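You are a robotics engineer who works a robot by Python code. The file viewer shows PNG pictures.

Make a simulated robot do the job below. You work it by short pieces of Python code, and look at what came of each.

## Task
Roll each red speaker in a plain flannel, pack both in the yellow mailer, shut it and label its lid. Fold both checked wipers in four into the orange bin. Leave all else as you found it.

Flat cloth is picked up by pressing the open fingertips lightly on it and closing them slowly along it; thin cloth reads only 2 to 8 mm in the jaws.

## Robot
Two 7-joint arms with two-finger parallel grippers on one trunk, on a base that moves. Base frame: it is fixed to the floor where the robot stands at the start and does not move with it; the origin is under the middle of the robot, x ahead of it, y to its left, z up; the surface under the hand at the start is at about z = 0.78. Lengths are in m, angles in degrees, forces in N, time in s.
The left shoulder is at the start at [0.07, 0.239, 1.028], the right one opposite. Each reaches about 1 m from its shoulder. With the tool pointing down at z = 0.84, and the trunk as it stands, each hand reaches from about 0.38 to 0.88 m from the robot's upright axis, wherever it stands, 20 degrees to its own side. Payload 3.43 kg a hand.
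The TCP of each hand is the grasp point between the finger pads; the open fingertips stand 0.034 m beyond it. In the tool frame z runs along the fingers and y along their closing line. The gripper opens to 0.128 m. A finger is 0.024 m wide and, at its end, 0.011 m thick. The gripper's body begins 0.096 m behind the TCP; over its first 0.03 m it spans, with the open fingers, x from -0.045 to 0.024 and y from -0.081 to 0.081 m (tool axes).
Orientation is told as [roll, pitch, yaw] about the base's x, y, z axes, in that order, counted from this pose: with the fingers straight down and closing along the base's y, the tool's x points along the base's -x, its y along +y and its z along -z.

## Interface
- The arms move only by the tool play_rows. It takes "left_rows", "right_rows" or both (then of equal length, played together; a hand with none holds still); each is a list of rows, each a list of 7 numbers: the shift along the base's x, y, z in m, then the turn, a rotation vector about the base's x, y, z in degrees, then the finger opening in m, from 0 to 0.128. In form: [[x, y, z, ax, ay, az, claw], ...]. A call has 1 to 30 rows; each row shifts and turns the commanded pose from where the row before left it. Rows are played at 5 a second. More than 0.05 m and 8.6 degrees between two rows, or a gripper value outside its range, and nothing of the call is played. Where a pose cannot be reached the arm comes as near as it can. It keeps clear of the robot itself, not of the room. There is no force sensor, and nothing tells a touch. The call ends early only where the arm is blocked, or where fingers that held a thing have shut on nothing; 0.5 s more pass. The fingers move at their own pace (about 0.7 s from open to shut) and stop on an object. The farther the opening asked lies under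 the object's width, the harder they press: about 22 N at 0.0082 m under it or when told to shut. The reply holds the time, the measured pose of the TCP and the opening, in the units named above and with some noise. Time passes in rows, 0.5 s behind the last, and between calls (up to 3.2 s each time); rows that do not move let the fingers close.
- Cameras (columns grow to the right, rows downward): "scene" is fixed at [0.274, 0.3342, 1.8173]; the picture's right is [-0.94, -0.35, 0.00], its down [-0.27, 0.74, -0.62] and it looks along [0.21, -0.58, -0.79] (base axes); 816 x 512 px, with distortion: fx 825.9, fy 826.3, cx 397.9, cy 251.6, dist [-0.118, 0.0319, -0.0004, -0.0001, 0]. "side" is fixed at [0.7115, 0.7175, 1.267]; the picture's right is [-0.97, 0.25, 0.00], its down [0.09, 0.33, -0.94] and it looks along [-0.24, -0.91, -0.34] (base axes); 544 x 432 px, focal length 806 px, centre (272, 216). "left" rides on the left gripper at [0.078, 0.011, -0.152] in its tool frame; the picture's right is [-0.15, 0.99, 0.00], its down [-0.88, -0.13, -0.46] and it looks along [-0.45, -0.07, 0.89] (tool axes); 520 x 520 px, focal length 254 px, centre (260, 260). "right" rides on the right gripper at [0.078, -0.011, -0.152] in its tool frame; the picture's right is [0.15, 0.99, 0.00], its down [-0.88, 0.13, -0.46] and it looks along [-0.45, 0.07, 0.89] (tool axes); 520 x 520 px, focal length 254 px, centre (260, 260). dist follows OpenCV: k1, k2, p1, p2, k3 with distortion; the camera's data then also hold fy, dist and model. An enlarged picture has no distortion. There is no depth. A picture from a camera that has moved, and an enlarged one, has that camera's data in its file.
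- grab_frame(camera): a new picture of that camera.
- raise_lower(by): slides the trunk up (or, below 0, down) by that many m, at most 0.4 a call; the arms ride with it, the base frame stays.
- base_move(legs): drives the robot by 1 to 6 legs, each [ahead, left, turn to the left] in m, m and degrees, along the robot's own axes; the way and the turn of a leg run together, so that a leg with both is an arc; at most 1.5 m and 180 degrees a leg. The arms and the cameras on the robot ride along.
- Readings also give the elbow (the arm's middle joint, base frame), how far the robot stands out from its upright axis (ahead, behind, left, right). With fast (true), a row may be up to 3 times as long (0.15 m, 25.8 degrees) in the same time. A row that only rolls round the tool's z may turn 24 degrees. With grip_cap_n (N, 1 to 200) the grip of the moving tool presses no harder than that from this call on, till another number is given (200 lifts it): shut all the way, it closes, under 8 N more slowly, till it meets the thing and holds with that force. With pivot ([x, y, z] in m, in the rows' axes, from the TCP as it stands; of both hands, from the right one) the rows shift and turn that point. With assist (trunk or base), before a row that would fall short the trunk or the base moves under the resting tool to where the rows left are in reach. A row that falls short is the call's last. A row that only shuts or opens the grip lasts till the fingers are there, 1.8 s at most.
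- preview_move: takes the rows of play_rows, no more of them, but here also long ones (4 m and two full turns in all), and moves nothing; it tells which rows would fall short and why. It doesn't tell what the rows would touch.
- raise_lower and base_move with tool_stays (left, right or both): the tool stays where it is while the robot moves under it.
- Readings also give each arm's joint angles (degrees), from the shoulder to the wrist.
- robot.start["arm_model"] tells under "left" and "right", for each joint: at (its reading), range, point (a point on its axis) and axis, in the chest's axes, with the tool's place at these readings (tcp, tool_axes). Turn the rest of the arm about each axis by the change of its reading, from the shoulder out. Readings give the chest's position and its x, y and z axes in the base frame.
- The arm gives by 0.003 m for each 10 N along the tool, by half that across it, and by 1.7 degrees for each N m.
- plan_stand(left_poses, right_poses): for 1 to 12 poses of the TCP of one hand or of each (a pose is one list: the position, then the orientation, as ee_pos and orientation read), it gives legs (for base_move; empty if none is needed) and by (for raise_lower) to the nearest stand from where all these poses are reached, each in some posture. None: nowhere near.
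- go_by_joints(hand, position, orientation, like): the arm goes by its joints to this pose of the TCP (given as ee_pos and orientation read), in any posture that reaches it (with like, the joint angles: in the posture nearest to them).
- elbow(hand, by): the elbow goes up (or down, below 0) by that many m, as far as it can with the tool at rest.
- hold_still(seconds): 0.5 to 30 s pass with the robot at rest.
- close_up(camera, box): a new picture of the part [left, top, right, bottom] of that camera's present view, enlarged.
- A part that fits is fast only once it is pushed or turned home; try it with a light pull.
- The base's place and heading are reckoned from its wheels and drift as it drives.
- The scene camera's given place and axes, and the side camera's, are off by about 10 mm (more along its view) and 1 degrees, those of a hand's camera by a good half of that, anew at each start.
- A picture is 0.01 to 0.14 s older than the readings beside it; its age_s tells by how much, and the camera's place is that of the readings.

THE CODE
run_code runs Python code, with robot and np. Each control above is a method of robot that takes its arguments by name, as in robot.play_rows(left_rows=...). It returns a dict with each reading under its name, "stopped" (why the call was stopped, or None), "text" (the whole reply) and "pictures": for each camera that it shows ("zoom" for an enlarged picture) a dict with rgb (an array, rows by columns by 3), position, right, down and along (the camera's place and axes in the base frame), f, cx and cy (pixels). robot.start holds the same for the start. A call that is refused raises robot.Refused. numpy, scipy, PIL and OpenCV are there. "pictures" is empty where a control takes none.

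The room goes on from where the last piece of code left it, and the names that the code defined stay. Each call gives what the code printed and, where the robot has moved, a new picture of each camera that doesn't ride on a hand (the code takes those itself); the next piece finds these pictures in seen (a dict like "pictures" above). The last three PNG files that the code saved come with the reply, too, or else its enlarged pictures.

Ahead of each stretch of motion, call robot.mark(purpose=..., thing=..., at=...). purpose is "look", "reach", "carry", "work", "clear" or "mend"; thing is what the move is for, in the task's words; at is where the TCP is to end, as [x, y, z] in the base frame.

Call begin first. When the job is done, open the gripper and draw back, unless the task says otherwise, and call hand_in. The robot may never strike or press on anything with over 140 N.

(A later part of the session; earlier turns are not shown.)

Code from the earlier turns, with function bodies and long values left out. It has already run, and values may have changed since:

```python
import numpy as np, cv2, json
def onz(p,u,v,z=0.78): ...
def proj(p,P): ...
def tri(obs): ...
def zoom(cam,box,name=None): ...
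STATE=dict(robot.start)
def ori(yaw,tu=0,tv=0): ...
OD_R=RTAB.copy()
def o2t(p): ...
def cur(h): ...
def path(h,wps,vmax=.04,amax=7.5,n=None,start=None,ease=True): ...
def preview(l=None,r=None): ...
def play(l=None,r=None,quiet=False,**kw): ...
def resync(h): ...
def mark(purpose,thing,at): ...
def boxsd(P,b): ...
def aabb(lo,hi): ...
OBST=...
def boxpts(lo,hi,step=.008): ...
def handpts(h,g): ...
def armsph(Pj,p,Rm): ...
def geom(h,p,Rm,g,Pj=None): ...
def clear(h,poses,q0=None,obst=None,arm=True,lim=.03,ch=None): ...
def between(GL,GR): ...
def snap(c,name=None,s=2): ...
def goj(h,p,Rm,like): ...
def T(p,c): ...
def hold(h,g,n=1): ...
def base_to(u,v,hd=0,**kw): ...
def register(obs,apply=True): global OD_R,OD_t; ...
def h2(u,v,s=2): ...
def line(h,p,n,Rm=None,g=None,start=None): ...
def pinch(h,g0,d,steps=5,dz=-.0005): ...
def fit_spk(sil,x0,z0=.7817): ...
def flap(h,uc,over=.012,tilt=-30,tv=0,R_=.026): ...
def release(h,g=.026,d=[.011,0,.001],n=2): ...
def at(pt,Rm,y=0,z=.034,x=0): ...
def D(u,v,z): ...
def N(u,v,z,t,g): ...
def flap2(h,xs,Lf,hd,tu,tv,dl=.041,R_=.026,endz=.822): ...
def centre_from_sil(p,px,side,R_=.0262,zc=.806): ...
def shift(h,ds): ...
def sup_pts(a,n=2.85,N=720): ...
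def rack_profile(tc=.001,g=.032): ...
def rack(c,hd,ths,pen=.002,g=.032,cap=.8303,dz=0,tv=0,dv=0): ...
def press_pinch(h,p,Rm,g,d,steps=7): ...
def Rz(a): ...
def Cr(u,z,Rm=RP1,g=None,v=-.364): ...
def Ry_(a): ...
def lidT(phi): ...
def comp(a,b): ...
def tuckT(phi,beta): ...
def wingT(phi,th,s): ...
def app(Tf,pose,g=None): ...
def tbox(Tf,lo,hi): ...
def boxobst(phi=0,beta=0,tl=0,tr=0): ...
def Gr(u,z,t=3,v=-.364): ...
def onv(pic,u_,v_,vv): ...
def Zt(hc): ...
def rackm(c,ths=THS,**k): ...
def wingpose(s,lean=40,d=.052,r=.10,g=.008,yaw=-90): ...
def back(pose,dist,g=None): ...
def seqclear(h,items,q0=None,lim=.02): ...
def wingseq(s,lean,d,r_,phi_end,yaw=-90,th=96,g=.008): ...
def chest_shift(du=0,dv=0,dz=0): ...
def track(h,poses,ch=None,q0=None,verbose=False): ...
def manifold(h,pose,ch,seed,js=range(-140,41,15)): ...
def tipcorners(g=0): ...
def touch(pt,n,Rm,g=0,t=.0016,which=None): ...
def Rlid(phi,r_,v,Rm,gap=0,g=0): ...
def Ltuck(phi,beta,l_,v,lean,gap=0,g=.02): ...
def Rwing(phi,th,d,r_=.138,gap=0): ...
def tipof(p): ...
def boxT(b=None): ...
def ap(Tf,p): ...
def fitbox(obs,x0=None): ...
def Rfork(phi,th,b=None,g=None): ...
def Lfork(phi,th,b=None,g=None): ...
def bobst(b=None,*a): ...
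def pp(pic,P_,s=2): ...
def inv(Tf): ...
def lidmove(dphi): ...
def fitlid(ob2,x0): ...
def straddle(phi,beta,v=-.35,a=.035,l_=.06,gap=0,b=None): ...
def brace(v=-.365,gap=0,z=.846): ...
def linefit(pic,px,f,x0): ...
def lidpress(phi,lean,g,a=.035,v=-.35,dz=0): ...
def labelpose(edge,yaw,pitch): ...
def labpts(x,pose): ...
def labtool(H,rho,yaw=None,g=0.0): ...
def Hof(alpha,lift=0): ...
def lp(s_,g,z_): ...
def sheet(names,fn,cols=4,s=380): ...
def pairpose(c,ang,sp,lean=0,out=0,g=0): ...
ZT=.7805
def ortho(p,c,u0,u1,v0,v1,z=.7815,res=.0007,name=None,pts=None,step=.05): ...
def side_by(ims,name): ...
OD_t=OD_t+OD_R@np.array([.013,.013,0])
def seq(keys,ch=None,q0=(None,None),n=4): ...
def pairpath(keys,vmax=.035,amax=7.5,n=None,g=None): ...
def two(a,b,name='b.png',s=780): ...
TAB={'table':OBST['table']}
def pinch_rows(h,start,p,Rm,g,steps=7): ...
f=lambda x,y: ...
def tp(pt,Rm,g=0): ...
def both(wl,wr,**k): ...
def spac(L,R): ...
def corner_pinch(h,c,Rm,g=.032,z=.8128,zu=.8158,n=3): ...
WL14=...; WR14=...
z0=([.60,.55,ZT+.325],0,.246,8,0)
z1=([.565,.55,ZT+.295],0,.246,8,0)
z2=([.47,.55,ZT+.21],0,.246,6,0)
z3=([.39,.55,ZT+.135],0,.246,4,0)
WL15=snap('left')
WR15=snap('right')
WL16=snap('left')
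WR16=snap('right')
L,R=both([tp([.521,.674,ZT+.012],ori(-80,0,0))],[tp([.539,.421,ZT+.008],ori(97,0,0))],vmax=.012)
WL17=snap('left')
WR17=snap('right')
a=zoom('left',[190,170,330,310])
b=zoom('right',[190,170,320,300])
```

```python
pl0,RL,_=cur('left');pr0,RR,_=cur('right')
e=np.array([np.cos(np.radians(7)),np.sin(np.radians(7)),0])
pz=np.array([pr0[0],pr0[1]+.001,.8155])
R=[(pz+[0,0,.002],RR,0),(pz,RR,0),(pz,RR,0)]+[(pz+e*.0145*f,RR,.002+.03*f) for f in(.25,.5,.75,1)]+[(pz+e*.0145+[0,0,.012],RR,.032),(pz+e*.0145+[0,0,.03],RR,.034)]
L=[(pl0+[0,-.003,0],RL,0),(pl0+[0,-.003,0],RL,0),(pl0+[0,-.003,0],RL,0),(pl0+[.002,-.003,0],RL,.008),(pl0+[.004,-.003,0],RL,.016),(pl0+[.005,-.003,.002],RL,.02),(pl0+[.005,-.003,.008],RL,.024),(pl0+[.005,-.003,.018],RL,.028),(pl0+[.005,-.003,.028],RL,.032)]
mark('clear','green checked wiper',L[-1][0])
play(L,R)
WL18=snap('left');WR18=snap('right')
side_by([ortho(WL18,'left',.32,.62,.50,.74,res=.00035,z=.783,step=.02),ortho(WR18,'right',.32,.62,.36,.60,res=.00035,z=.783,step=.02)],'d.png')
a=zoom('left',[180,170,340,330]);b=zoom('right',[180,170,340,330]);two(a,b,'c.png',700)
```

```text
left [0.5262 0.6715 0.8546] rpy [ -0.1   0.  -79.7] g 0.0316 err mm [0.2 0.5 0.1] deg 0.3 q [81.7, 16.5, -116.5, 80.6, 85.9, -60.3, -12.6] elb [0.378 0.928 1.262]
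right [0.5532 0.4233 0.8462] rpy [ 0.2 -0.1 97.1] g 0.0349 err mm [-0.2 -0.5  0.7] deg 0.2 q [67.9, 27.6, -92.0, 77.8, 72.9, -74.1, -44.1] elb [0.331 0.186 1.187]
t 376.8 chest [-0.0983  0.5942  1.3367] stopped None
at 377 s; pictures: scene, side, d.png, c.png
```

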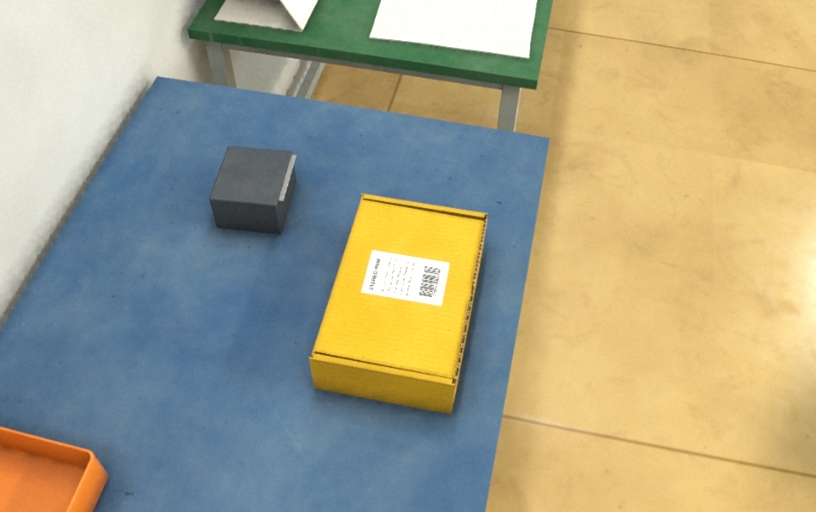

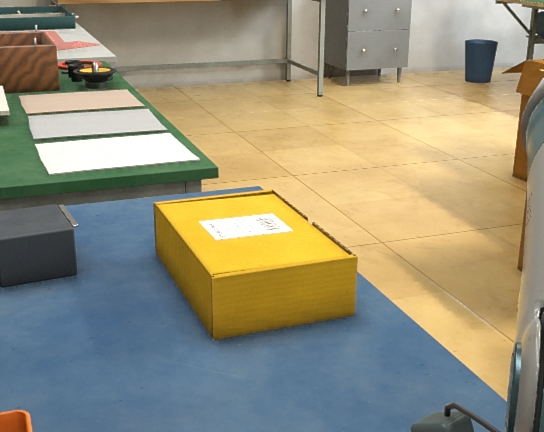

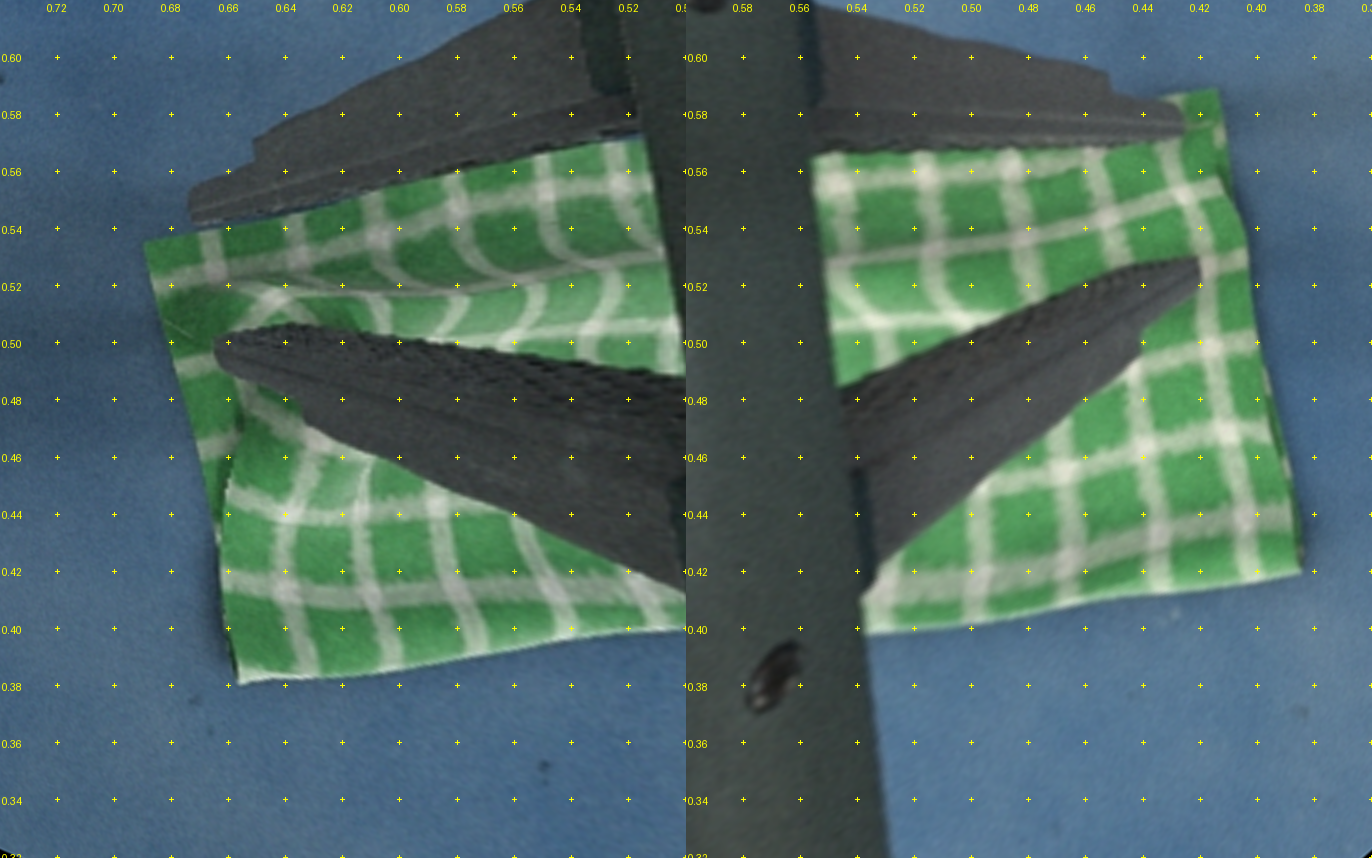

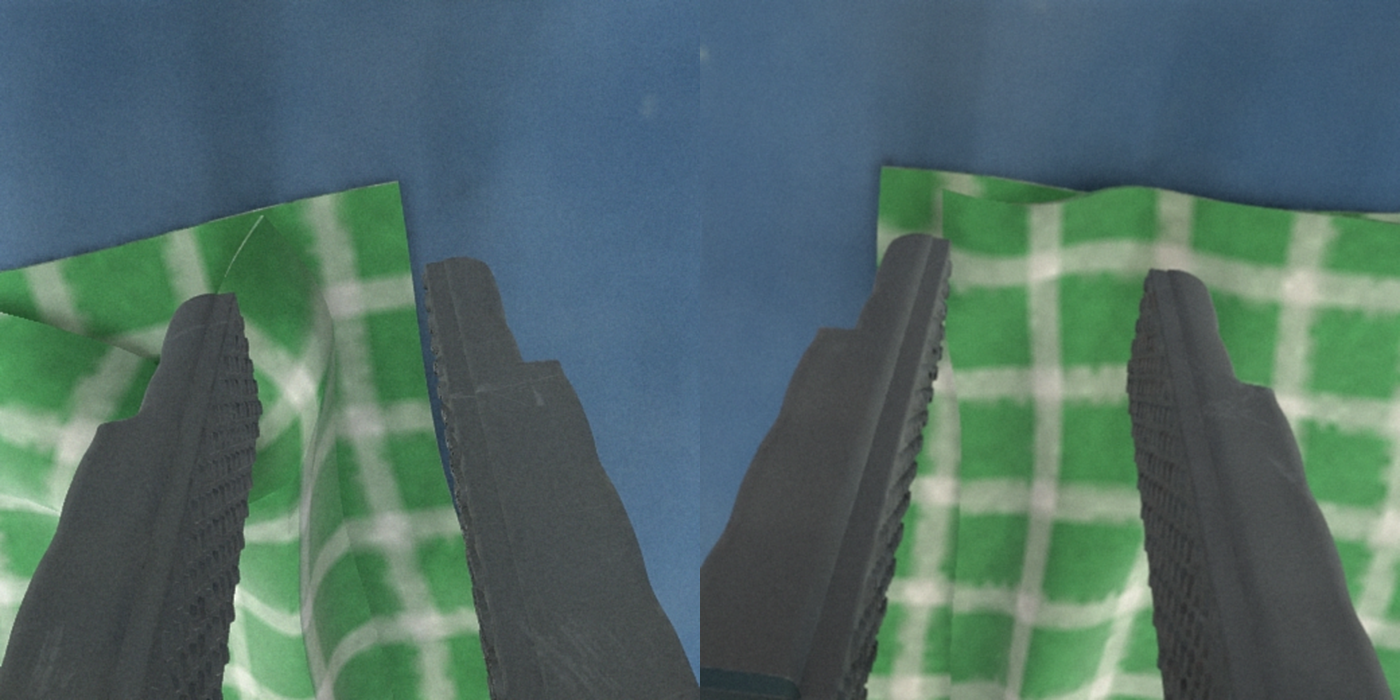

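```python
RL=ori(-80)
L=path('left',[([.503,.672,.842],RL,.032),([.496,.671,.8185],RL,.032)],n=4)
L+=path('left',[([.502,.672,.8173],RL,.032),([.543,.679,.8173],RL,.032)],start=L[-1],n=5)
L+=path('left',[([.550,.677,.85],RL,.036)],start=L[-1],n=2)
mark('work','green checked wiper',L[-3][0])
play(L,None)
WL19=snap('left')
side_by([ortho(WL19,'left',.32,.62,.50,.74,res=.00035,z=.783,step=.02)],'d.png')
a=zoom('left',[160,170,320,330],'c.png')
```

```text
left [0.55   0.6774 0.8494] rpy [  0.2   0.  -79.8] g 0.0347 err mm [-0.   0.4 -0.6] deg 0.3 q [80.8, 15.4, -116.0, 74.9, 87.7, -60.1, -17.6] elb [0.378 0.92  1.256]
right [0.5531 0.4231 0.8462] rpy [ 0.2 -0.1 97.1] g 0.0349 err mm [-0.3 -0.7  0.7] deg 0.2 q [67.8, 27.6, -92.1, 77.7, 72.9, -74.0, -44.1] elb [0.331 0.186 1.188]
t 379.4 chest [-0.0985  0.5942  1.3376] stopped None
at 379 s; pictures: scene, side, d.png, c.png
```

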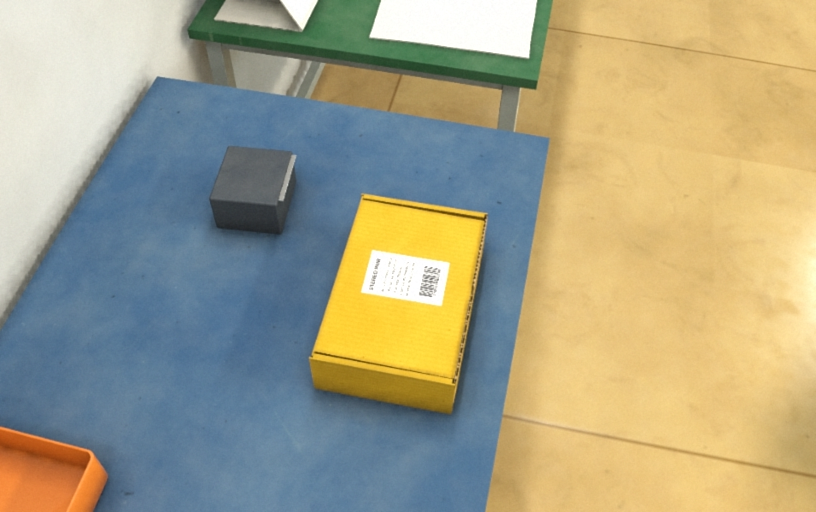

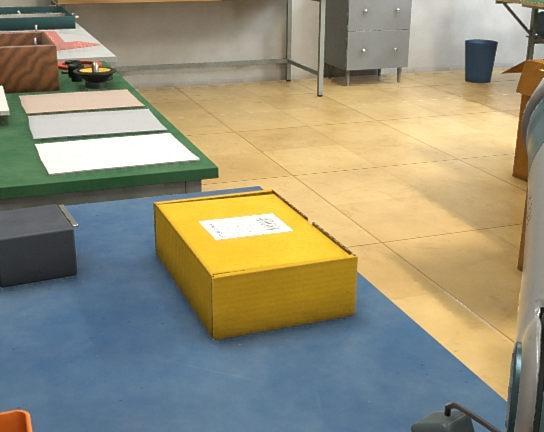

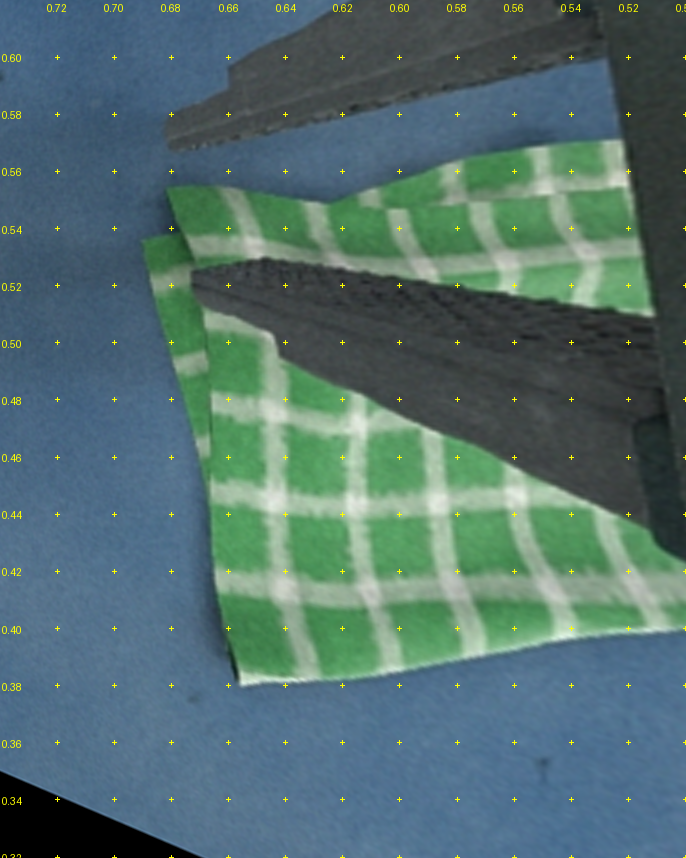

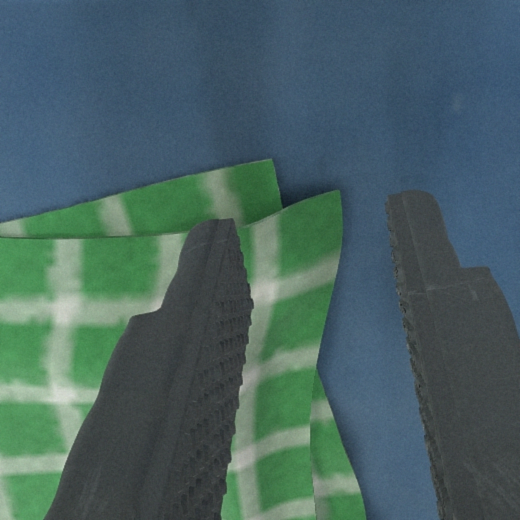

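```python
kh=([.4775,.535,ZT+.035],-80,.118,0,4,.07)
PL,PR=pairpose(*kh)
L,R=both([([.56,.62,.862],ori(-125,0,-2),.055),PL],[([.47,.445,.865],ori(55,2,2),.055),PR],vmax=.035)
GL,_=clear('left',L,obst=TAB);GR,_=clear('right',R,obst=TAB);between(GL,GR);preview(L,R)
mark('reach','green checked wiper',L[-1][0])
play(L,R)
WL20=snap('left');WR20=snap('right');two(WL20,WR20)
side_by([ortho(WL20,'left',.34,.62,.36,.72,res=.0005,z=.783,pts=[PL[0],PR[0]]),ortho(WR20,'right',.34,.62,.36,.72,res=.0005,z=.783,pts=[PL[0],PR[0]])],'d.png')
```

```text
left n 14 {} ikerr 0.0 q [  77.   -1. -112.   59.   94.  -66. -110.]
right n 14 {} ikerr 0.0 q [ 54.  26. -83. 104.  53. -88.  67.]
hand to hand (0.0457, 13, 'arm', 'arm')
every row is in reach
left [0.5383 0.5459 0.8492] rpy [  -0.1   -4.  -169.9] g 0.0687 err mm [ 0.3  0.3 -0.2] deg 0.1 q [77.2, 0.1, -111.5, 60.0, 93.1, -66.3, -109.0] elb [0.38  0.805 1.23 ]
right [0.417  0.524  0.8507] rpy [-0.2 -3.9  9.8] g 0.071 err mm [-0.1 -0.3  1.3] deg 0.3 q [55.5, 25.6, -83.8, 104.6, 53.8, -87.5, 68.0] elb [0.297 0.201 1.113]
t 382.9 chest [-0.0988  0.5939  1.3366] stopped None
at 383 s; pictures: scene, side, b.png, d.png
```

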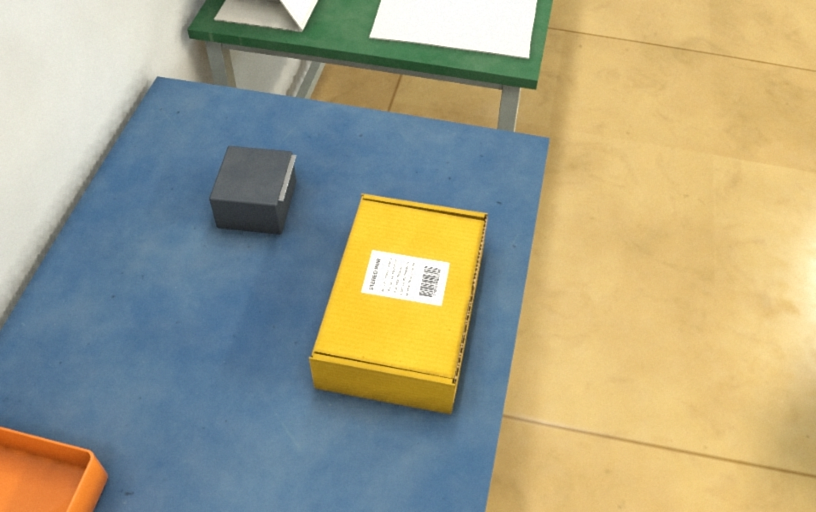

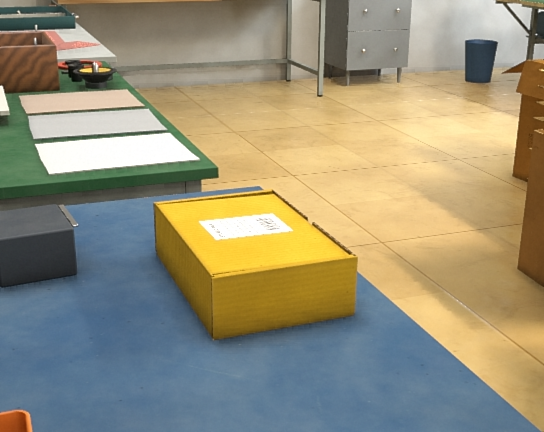

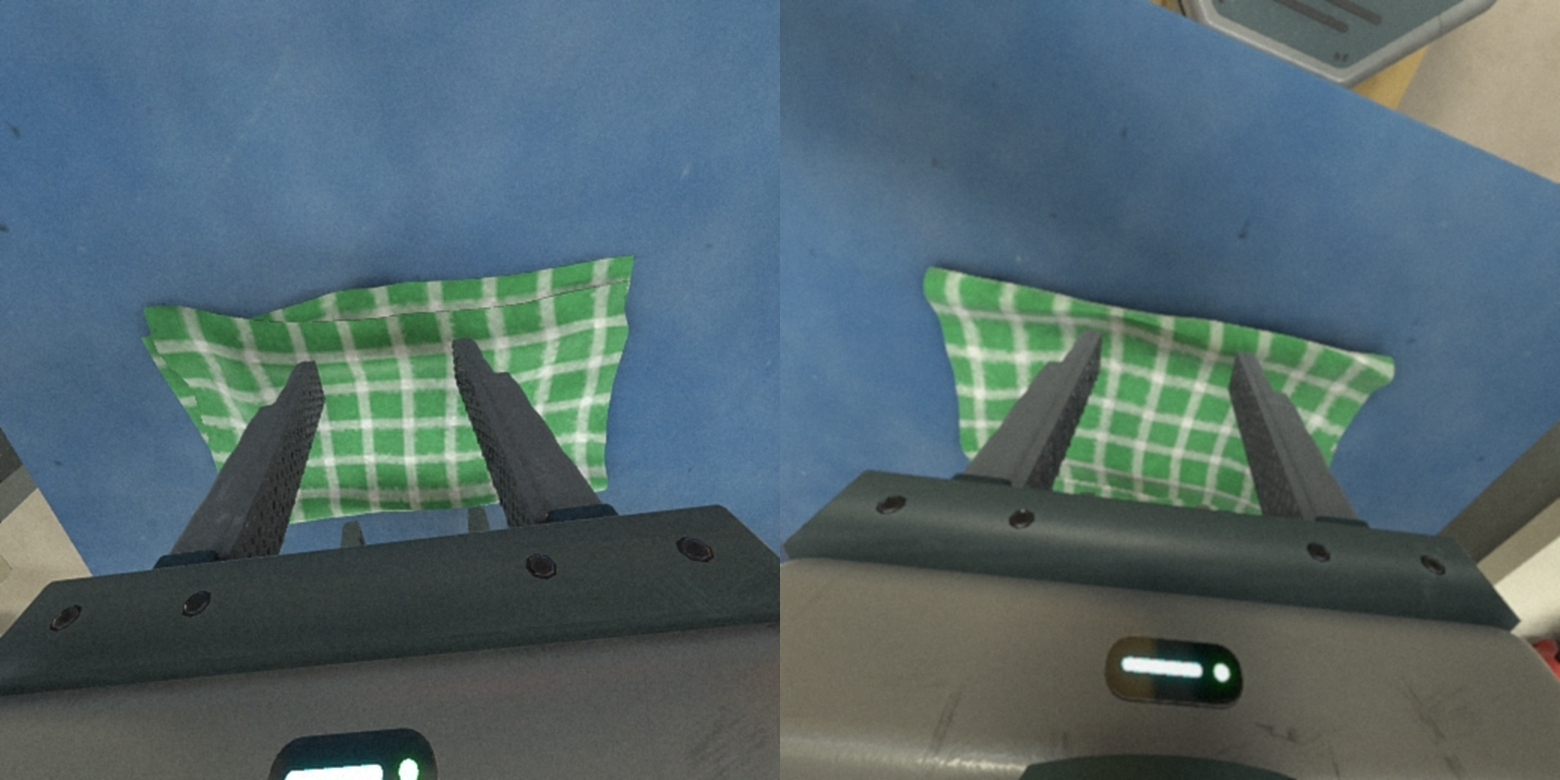

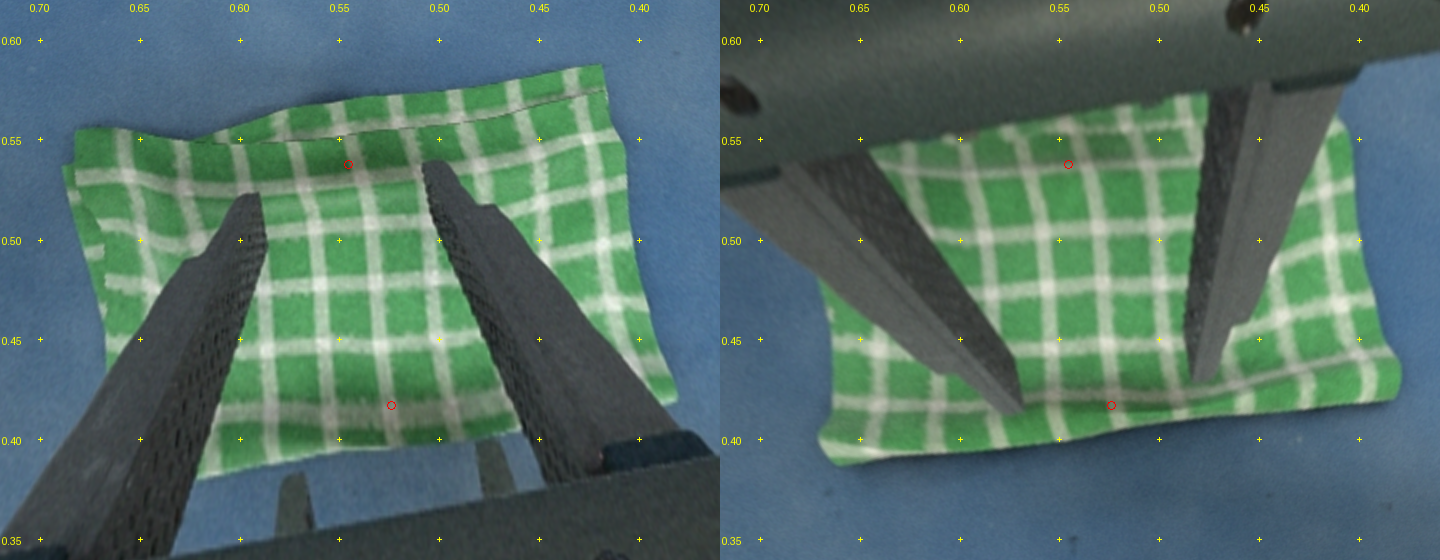

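```python
kp=([.479,.5353,.7803],-80,.118,0,4,.07)
(pL,RL,_),(pR,RR,_)=pairpose(*kp)
def pinch2(h,p,Rm,g,du=.003):
    o=path(h,[(p+[0,0,.008],Rm,g)],n=3)+[(p,Rm,g)]*3
    return o+[(p,Rm,x) for x in np.linspace(g,0,int(np.ceil(g/.009))+1)[1:]]+[(p+[0,0,du*.6],Rm,0),(p+[0,0,du],Rm,0),(p+[0,0,du],Rm,0)]
L=pinch2('left',pL,RL,.07);R=pinch2('right',pR,RR,.07)
mark('work','green checked wiper',pL)
play(L,R)
WL21=snap('left');WR21=snap('right');two(WL21,WR21)
side_by([ortho(WL21,'left',.34,.62,.36,.72,res=.0005,z=.783),ortho(WR21,'right',.34,.62,.36,.72,res=.0005,z=.783)],'d.png')
a=zoom('left',[195,170,315,290]);b=zoom('right',[200,170,320,290]);two(a,b,'c.png',600)
```

```text
left [0.5394 0.546  0.8175] rpy [  -0.2   -4.1 -170. ] g 0.0041 err mm [-0.   0.   0.3] deg 0.2 q [73.6, -1.5, -111.2, 54.7, 91.8, -65.4, -112.0] elb [0.371 0.793 1.206]
right [0.4186 0.5246 0.8185] rpy [-0.2 -4.  10.1] g 0.0043 err mm [-0.  -0.1  1.3] deg 0.2 q [53.7, 24.8, -85.5, 100.9, 51.6, -83.9, 66.4] elb [0.292 0.205 1.102]
t 393.4 chest [-0.099   0.5939  1.3375] stopped None
at 393 s; pictures: scene, side, b.png, d.png, c.png
```

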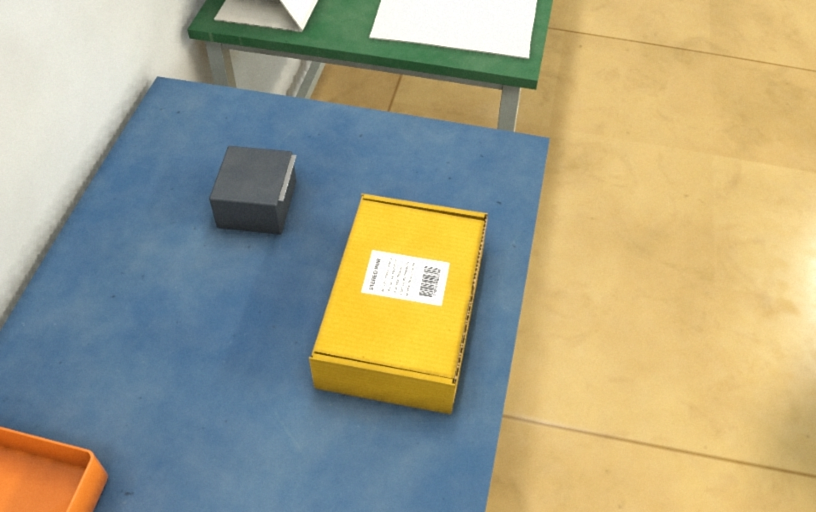

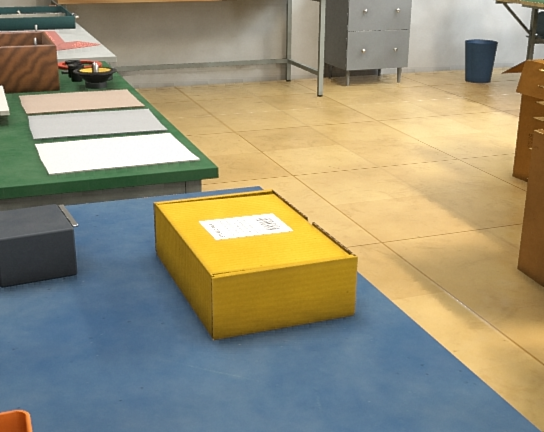

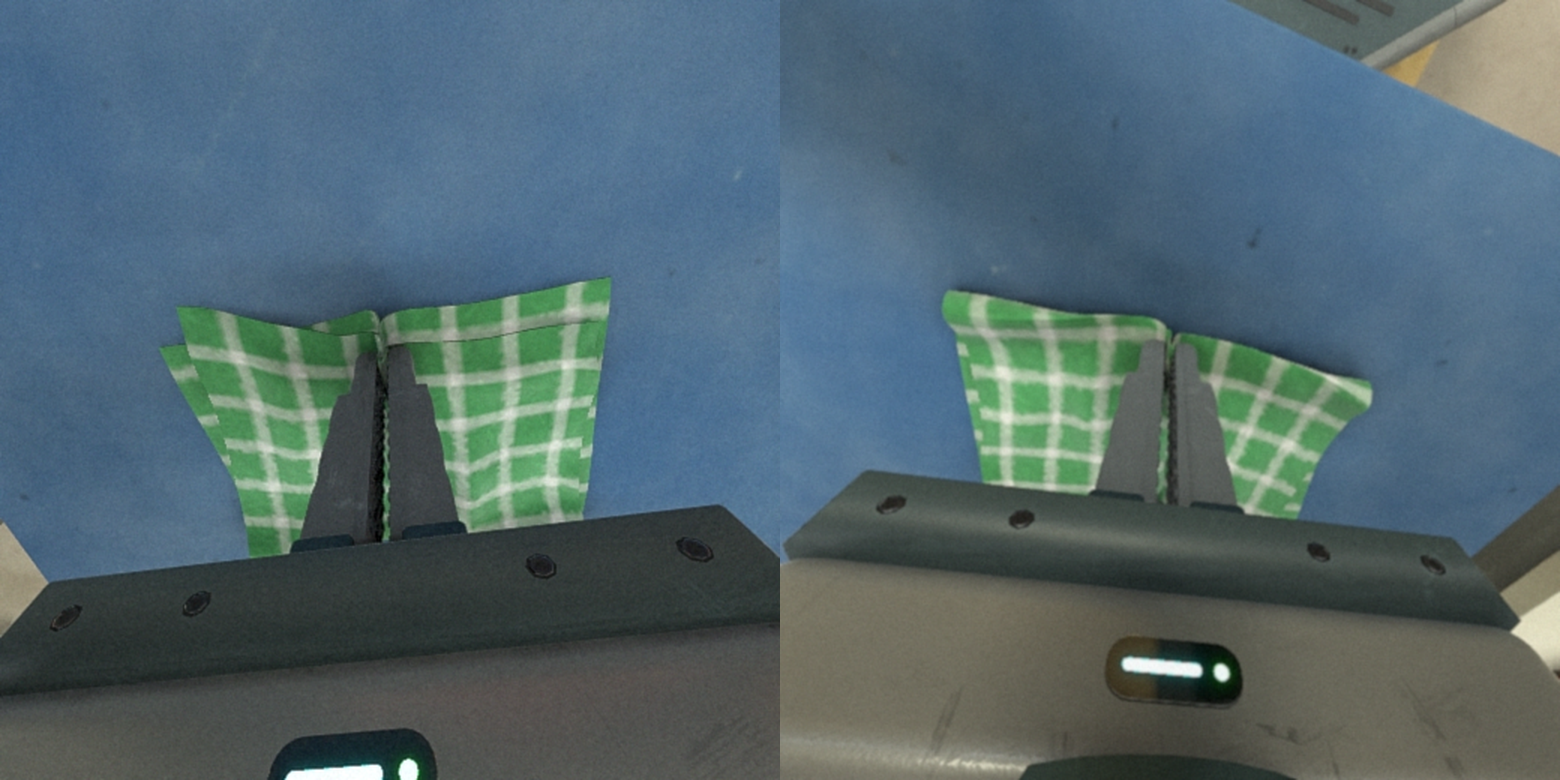

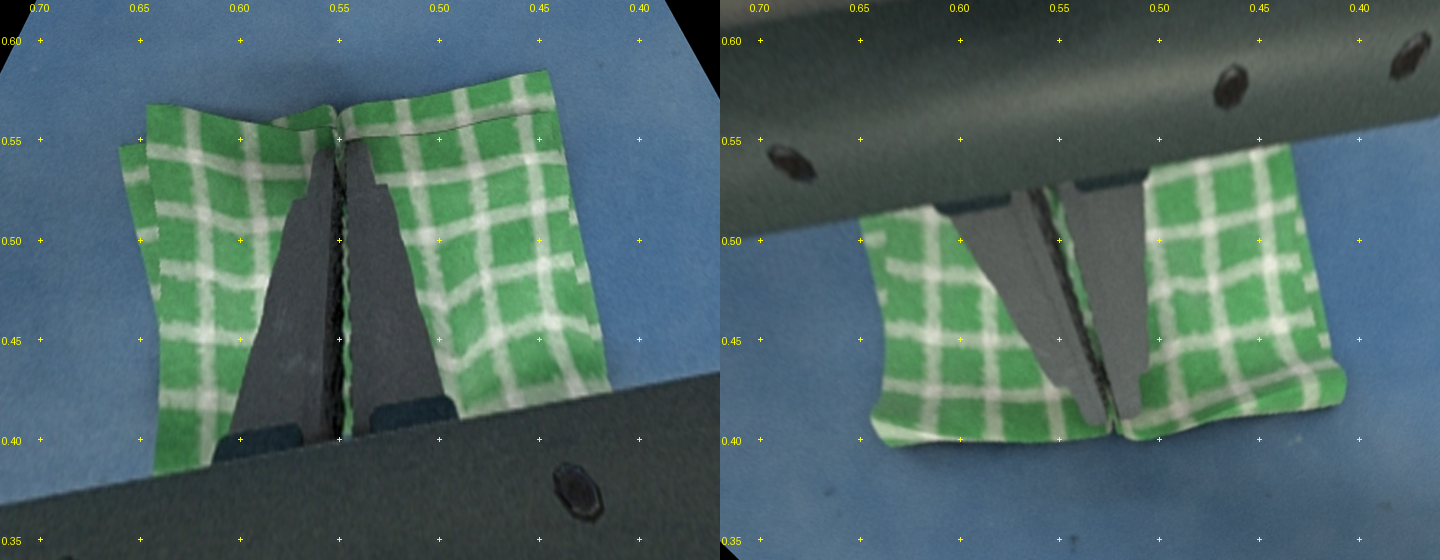

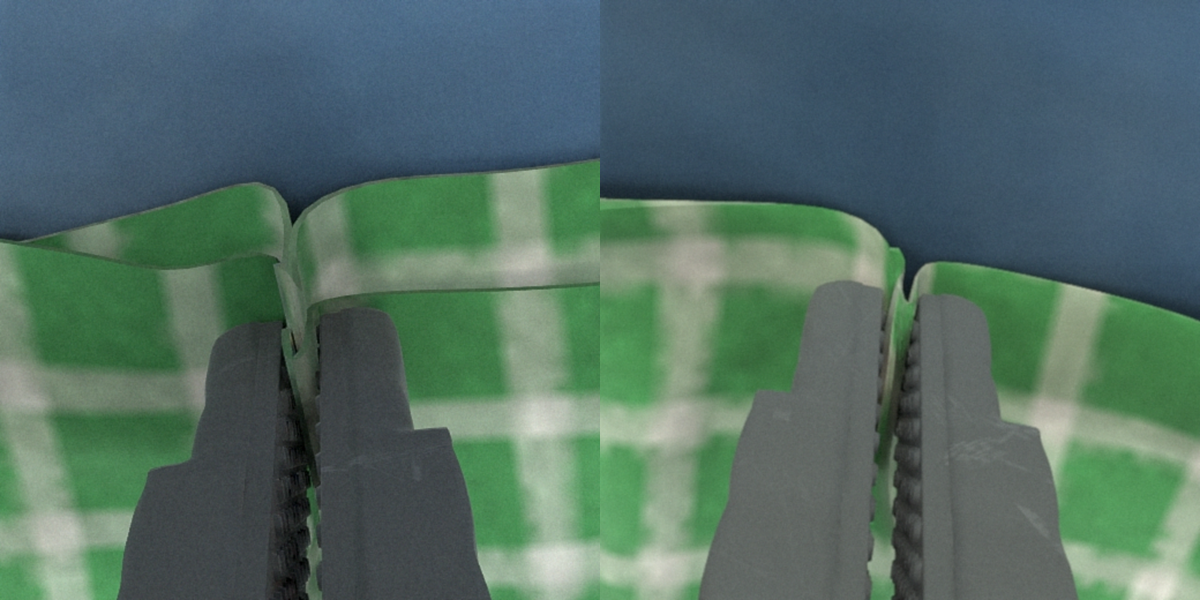

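```python
kp0=([.479,.5353,.7833],-80,.118,0,4,0)
ka=([.483,.537,ZT+.06],-79,.118,0,4,0)
kb=([.515,.55,ZT+.15],-60,.118,6,4,0)
L,R=pairpath([kp0,ka,kb],vmax=.022)
mark('carry','green checked wiper',L[-1][0])
play(L,R)
WL22=snap('left');WR22=snap('right');two(WL22,WR22)
a=zoom('left',[190,150,320,280]);b=zoom('right',[190,150,320,280]);two(a,b,'c.png',600)
```

```text
left [0.5659 0.5846 0.9642] rpy [   6.2   -4.  -150.5] g 0.0041 err mm [-0.4  0.9 -0. ] deg 0.2 q [87.0, 11.2, -107.5, 74.6, 95.8, -65.3, -88.2] elb [0.39  0.887 1.306]
right [0.4597 0.5231 0.9651] rpy [-5.9 -3.7 30.4] g 0.0042 err mm [-0.4  0.7  0.9] deg 0.3 q [68.8, 24.2, -83.5, 106.4, 63.9, -95.2, 50.0] elb [0.344 0.21  1.195]
t 395.8 chest [-0.0985  0.5944  1.3377] stopped None
at 397 s; pictures: scene, side, b.png, c.png
```

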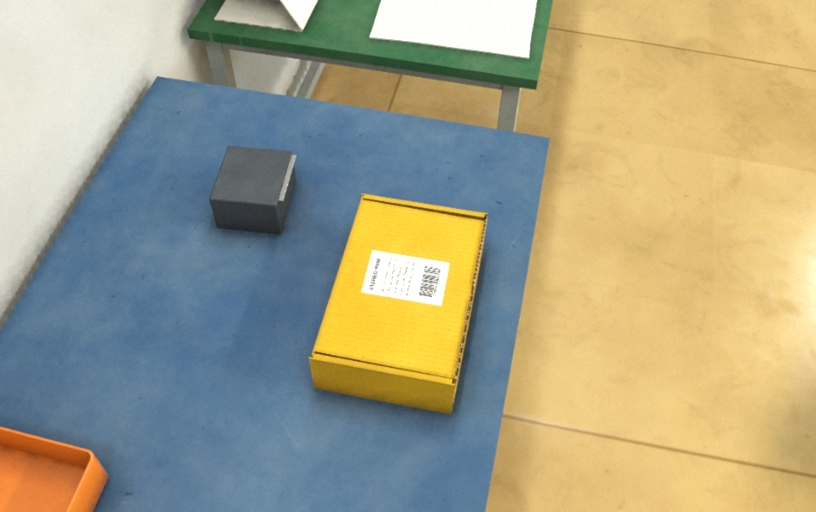

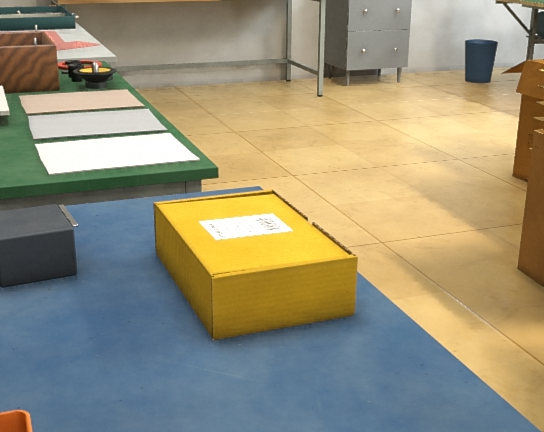

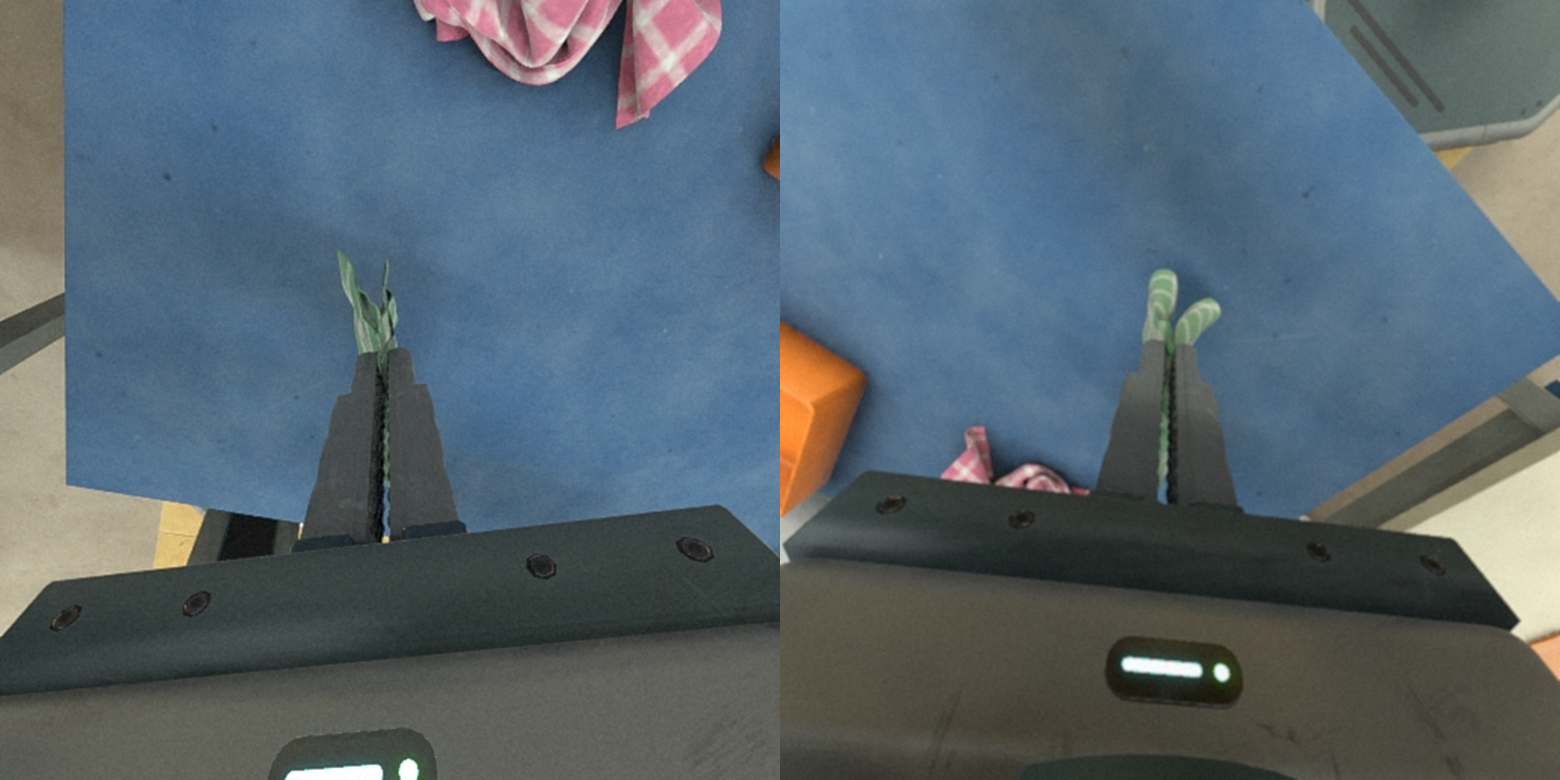

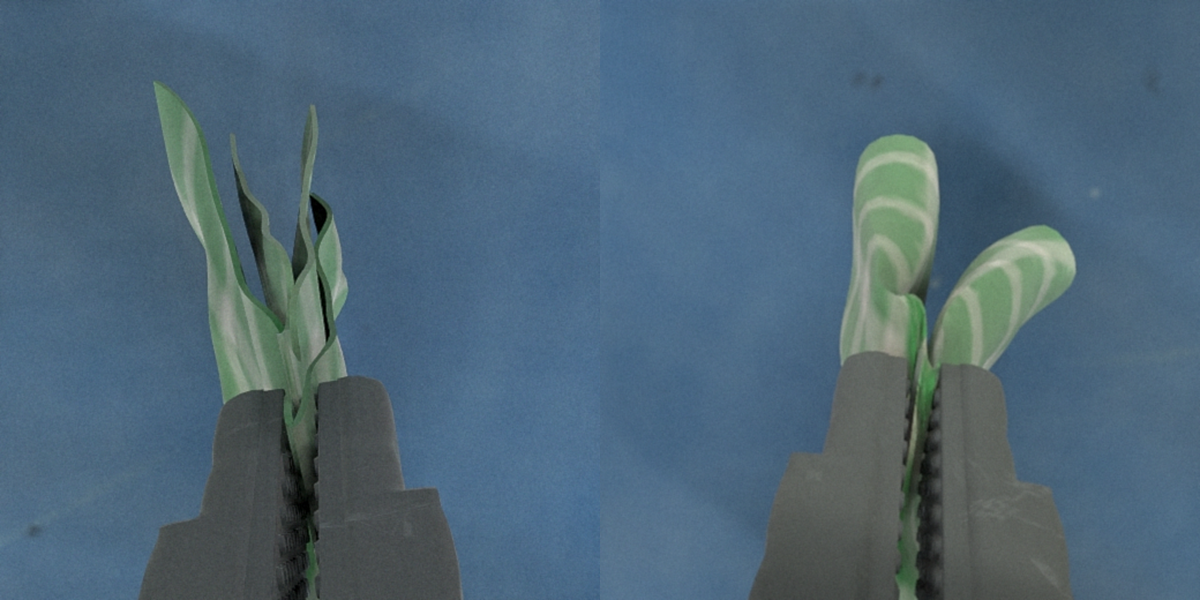

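```python
two(WL14,WR14,'b.png',1040)
zs=zoom('scene',[0,400,180,512],'a.png')
side_by([ortho(WL14,'left',.70,1.10,-.08,.38,res=.0007,z=.866),ortho(WR14,'right',.70,1.10,-.08,.38,res=.0007,z=.866)],'d.png')
print(T(zs,'scene')['position'])
```

```text
[0.302  0.3044 1.8115]
at 398 s; pictures: a.png, d.png
```

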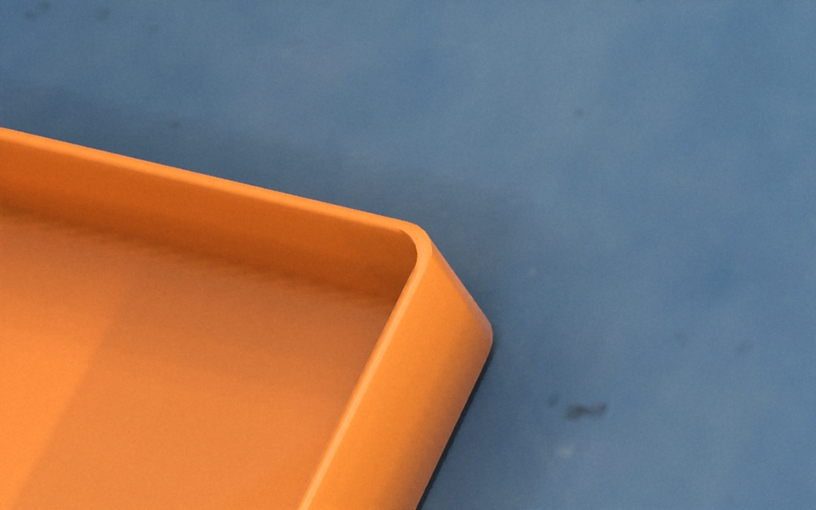

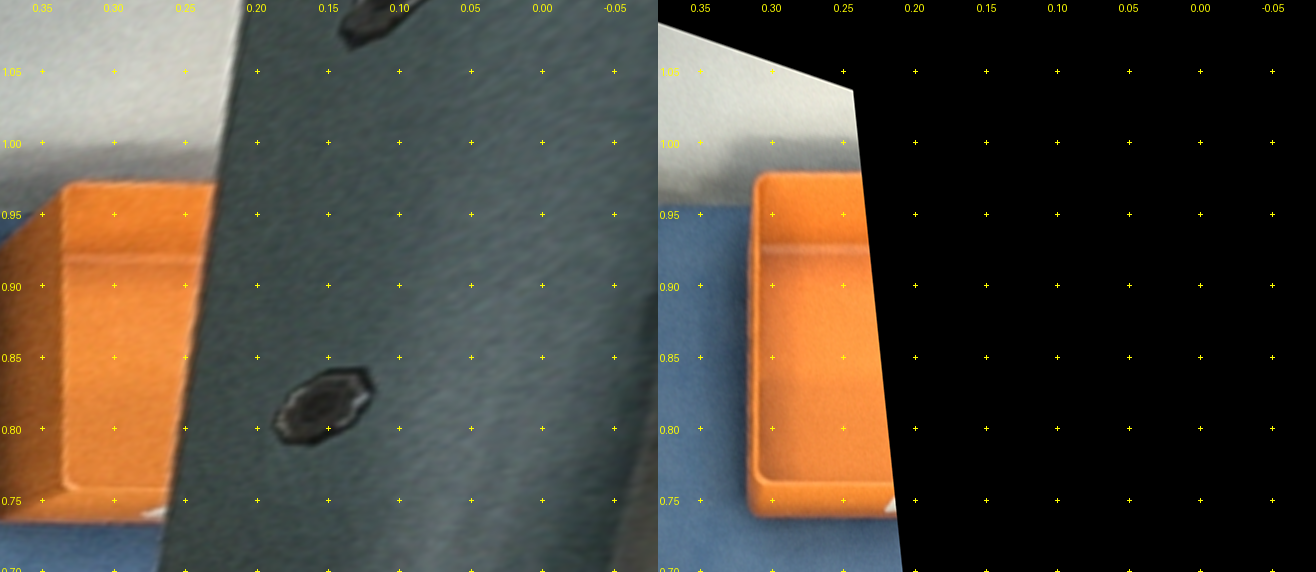

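```python
TLb=T(WL14,'left');TRb=T(WR14,'right');Tz=T(zs,'scene')
def topx(q,P): return proj(q,np.array(P,float))[0]
# rim corners (virtual, sharp) picked in the rectified views at z=.866
for n,a,b in[('NL',(.757,.336),(.761,.312)),('FL',(.972,.338),(.980,.313))]:
    print(n,tri([(TLb,*topx(TLb,[*a,.866])),(TRb,*topx(TRb,[*b,.866]))]))
print('scene bottom',onz(Tz,493,335,.7805),onz(Tz,420,508,.7805))
for z_ in(.84,.85,.86): print(z_,onz(Tz,437,226,z_).round(3),onz(Tz,312,508,z_).round(3),onz(Tz,2,128,z_).round(3))
print('back edge of table',onz(TRb,(880-780)/1.5,130/1.5,.7805),onz(TRb,(930-780)/1.5,433/1.5,.7805),onz(TLb,687/1.5,96/1.5,.7805))
print('wall/floor',onz(TLb,478/1.5,128/1.5,0))
print('bin foot',onz(TRb,(1082-780)/1.5,136/1.5,.7805),onz(TRb,(1087-780)/1.5,5/1.5,.7805))
```

```text
NL (array([0.7694, 0.31  , 0.8405]), [0.002, 0.002])
FL (array([0.9991, 0.3112, 0.8408]), [0.003, 0.003])
scene bottom [ 0.768  -0.0207  0.7805] [0.7655 0.0338 0.7805]
0.84 [ 0.772 -0.029  0.84 ] [0.768 0.056 0.84 ] [ 0.913 -0.028  0.84 ]
0.85 [ 0.767 -0.026  0.85 ] [0.763 0.059 0.85 ] [ 0.907 -0.025  0.85 ]
0.86 [ 0.762 -0.022  0.86 ] [0.759 0.061 0.86 ] [ 0.901 -0.021  0.86 ]
back edge of table [1.0293 0.3348 0.7805] [1.0309 0.795  0.7805] [1.0263 0.8022 0.7805]
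wall/floor [1.0515 0.8888 0.    ]
bin foot [0.7689 0.3061 0.7805] [0.7688 0.1908 0.7805]
at 398 s; pictures: none, as the robot has not moved
```

```python
def binob(u0=.769,u1=.999,v0=-.026,v1=.311,h=.845,t=.005):
    return {'table':OBST['table'],'bn':aabb([u0,v0,.78],[u0+t,v1,h]),'bf':aabb([u1-t,v0,.78],[u1,v1,h]),'br':aabb([u0,v0,.78],[u1,v0+t,h]),'bl':aabb([u0,v1-t,.78],[u1,v1,h]),'wall':aabb([1.05,-1,.7],[1.2,1,2])}
try: BOB=binob()
except Exception as e_: print(e_)
b0=o2t([*STATE['robot x, y, heading'][:2],0])
kc=([.62,.575,ZT+.215],0,.118,18,4,0)
L2_,R2_=pairpath([kb,kc],vmax=.03,amax=6)
GL,qL=clear('left',L2_,obst=TAB);GR,qR=clear('right',R2_,obst=TAB);between(GL,GR)
for bu,dz in[(.02,-.08),(.03,-.08),(.04,-.08),(.03,0),(.05,0),(.03,-.13)]:
    bv=.084+(b0[1]-.575);print(bu,dz)
    seq([('carry',[.62+bu-b0[0],.084,ZT+.215],0,.118,18,4),('over',[.955,.084,ZT+.205],0,.118,36,4),('touch',[.965,.084,ZT+.12],0,.118,36,4),('mid',[.89,.084,ZT+.055],0,.118,31,4),('in',[.838,.084,ZT+.018],0,.118,25,4)],ch=chest_shift(bu-b0[0],bv-b0[1],dz),q0=(qL,qR))
```

```text
left n 12 {} ikerr 0.0 q [  94.   18. -110.   87.   78.  -62.  -16.]
right n 12 {} ikerr 0.0 q [ 80.  25. -87.  90.  66. -77. -24.]
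hand to hand (0.0469, 0, 'body', 'body')
0.02 -0.08
  left [('carry', 39, 3, 0.0), ('over', 28, 2, 0.0), ('touch', 24, 2, 0.0), ('mid', 30, 2, 0.0), ('in', 32, 2, 0.0)] [  82.   10. -113.   63.   70.  -49.  -24.]
  right [('carry', 32, 6, 0.0), ('over', 34, 2, 0.0), ('touch', 30, 2, 0.0), ('mid', 37, 2, 0.0), ('in', 39, 2, 0.0)] [ 71.  17. -90.  66.  57. -59. -33.]
0.03 -0.08
  left [('carry', 39, 3, 0.0), ('over', 29, 2, 0.0), ('touch', 26, 2, 0.0), ('mid', 31, 2, 0.0), ('in', 33, 2, 0.0)] [  82.   11. -113.   66.   69.  -49.  -22.]
  right [('carry', 32, 6, 0.0), ('over', 36, 2, 0.0), ('touch', 32, 2, 0.0), ('mid', 38, 2, 0.0), ('in', 40, 2, 0.0)] [ 71.  18. -90.  69.  56. -60. -31.]
0.04 -0.08
  left [('carry', 39, 3, 0.0), ('over', 31, 2, 0.0), ('touch', 27, 2, 0.0), ('mid', 32, 2, 0.0), ('in', 33, 3, 0.0)] [  83.   12. -114.   68.   67.  -49.  -19.]
  right [('carry', 32, 6, 0.0), ('over', 37, 2, 0.0), ('touch', 34, 2, 0.0), ('mid', 39, 2, 0.0), ('in', 41, 2, 0.0)] [ 71.  19. -91.  72.  55. -61. -29.]
0.03 0
  left [('carry', 36, 3, 0.0), ('over', 27, 2, 0.0), ('touch', 21, 2, 0.0), ('mid', 28, 2, 0.0), ('in', 30, 2, 0.0)] [  75.    7. -114.   55.   67.  -43.  -24.]
  right [('carry', 38, 6, 0.0), ('over', 34, 2, 0.0), ('touch', 28, 2, 0.0), ('mid', 34, 2, 0.0), ('in', 37, 2, 0.0)] [ 65.  14. -92.  59.  53. -53. -34.]
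0.05 0
  left [('carry', 36, 3, 0.0), ('over', 30, 2, 0.0), ('touch', 25, 2, 0.0), ('mid', 30, 2, 0.0), ('in', 31, 3, 0.0)] [  75.    9. -115.   62.   63.  -44.  -18.]
  right [('carry', 38, 6, 0.0), ('over', 37, 2, 0.0), ('touch', 32, 2, 0.0), ('mid', 37, 2, 0.0), ('in', 39, 2, 0.0)] [ 65.  16. -92.  65.  51. -54. -29.]
0.03 -0.13
  left [('carry', 41, 2, 0.0), ('over', 30, 2, 0.0), ('touch', 27, 2, 0.0), ('mid', 33, 2, 0.0), ('in', 34, 3, 0.0)] [  87.   12. -112.   70.   71.  -52.  -21.]
  right [('carry', 28, 6, 0.0), ('over', 36, 2, 0.0), ('touch', 33, 2, 0.0), ('mid', 40, 2, 0.0), ('in', 42, 2, 0.0)] [ 75.  19. -89.  73.  58. -64. -30.]
at 398 s; pictures: none, as the robot has not moved
```

```python
mark('carry','green checked wiper',[.76,.143,ZT+.25])
play(L2_,R2_)
base_to(.035,.084+(b0[1]-.575))
WL23=snap('left');WR23=snap('right')
for p_ in (WL23,WR23): p_['od']=(OD_R.copy(),OD_t.copy())
two(WL23,WR23)
side_by([ortho(WL23,'left',.70,1.10,-.08,.38,res=.0007,z=.842),ortho(WR23,'right',.70,1.10,-.08,.38,res=.0007,z=.842)],'d.png')
```

```text
left [0.6099 0.6364 1.0278] rpy [ 17.9  -3.7 -91.1] g 0.0041 err mm [0.4 0.1 0. ] deg 0.2 q [95.2, 17.7, -111.2, 87.6, 78.7, -61.1, -15.5] elb [0.382 0.936 1.364]
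right [0.6093 0.5138 1.028 ] rpy [-18.1  -3.9  91.4] g 0.0041 err mm [-0.2  0.2  0.2] deg 0.2 q [79.4, 25.0, -86.4, 90.6, 65.2, -77.9, -23.5] elb [0.361 0.205 1.266]
t 401.6 chest [-0.0982  0.5943  1.337 ] stopped None
left [0.7543 0.1652 1.0284] rpy [ 17.9  -3.8 -90.5] g 0.0041 err mm [0. 0. 0.] deg 0.0 q [95.2, 17.8, -111.2, 87.7, 78.7, -61.0, -15.5] elb [0.523 0.461 1.364]
right [0.7549 0.043  1.0292] rpy [-18.2  -3.6  91.9] g 0.0041 err mm [0. 0. 0.] deg 0.0 q [79.5, 24.8, -86.5, 90.6, 65.2, -78.2, -23.3] elb [ 0.512 -0.27   1.266]
t 404.7 chest [0.0466 0.1153 1.337 ] stopped None
base [0.0397 0.1157 0.    ] [0.026, 0.1232, 7.7]
at 405 s; pictures: scene, side, b.png, d.png
```

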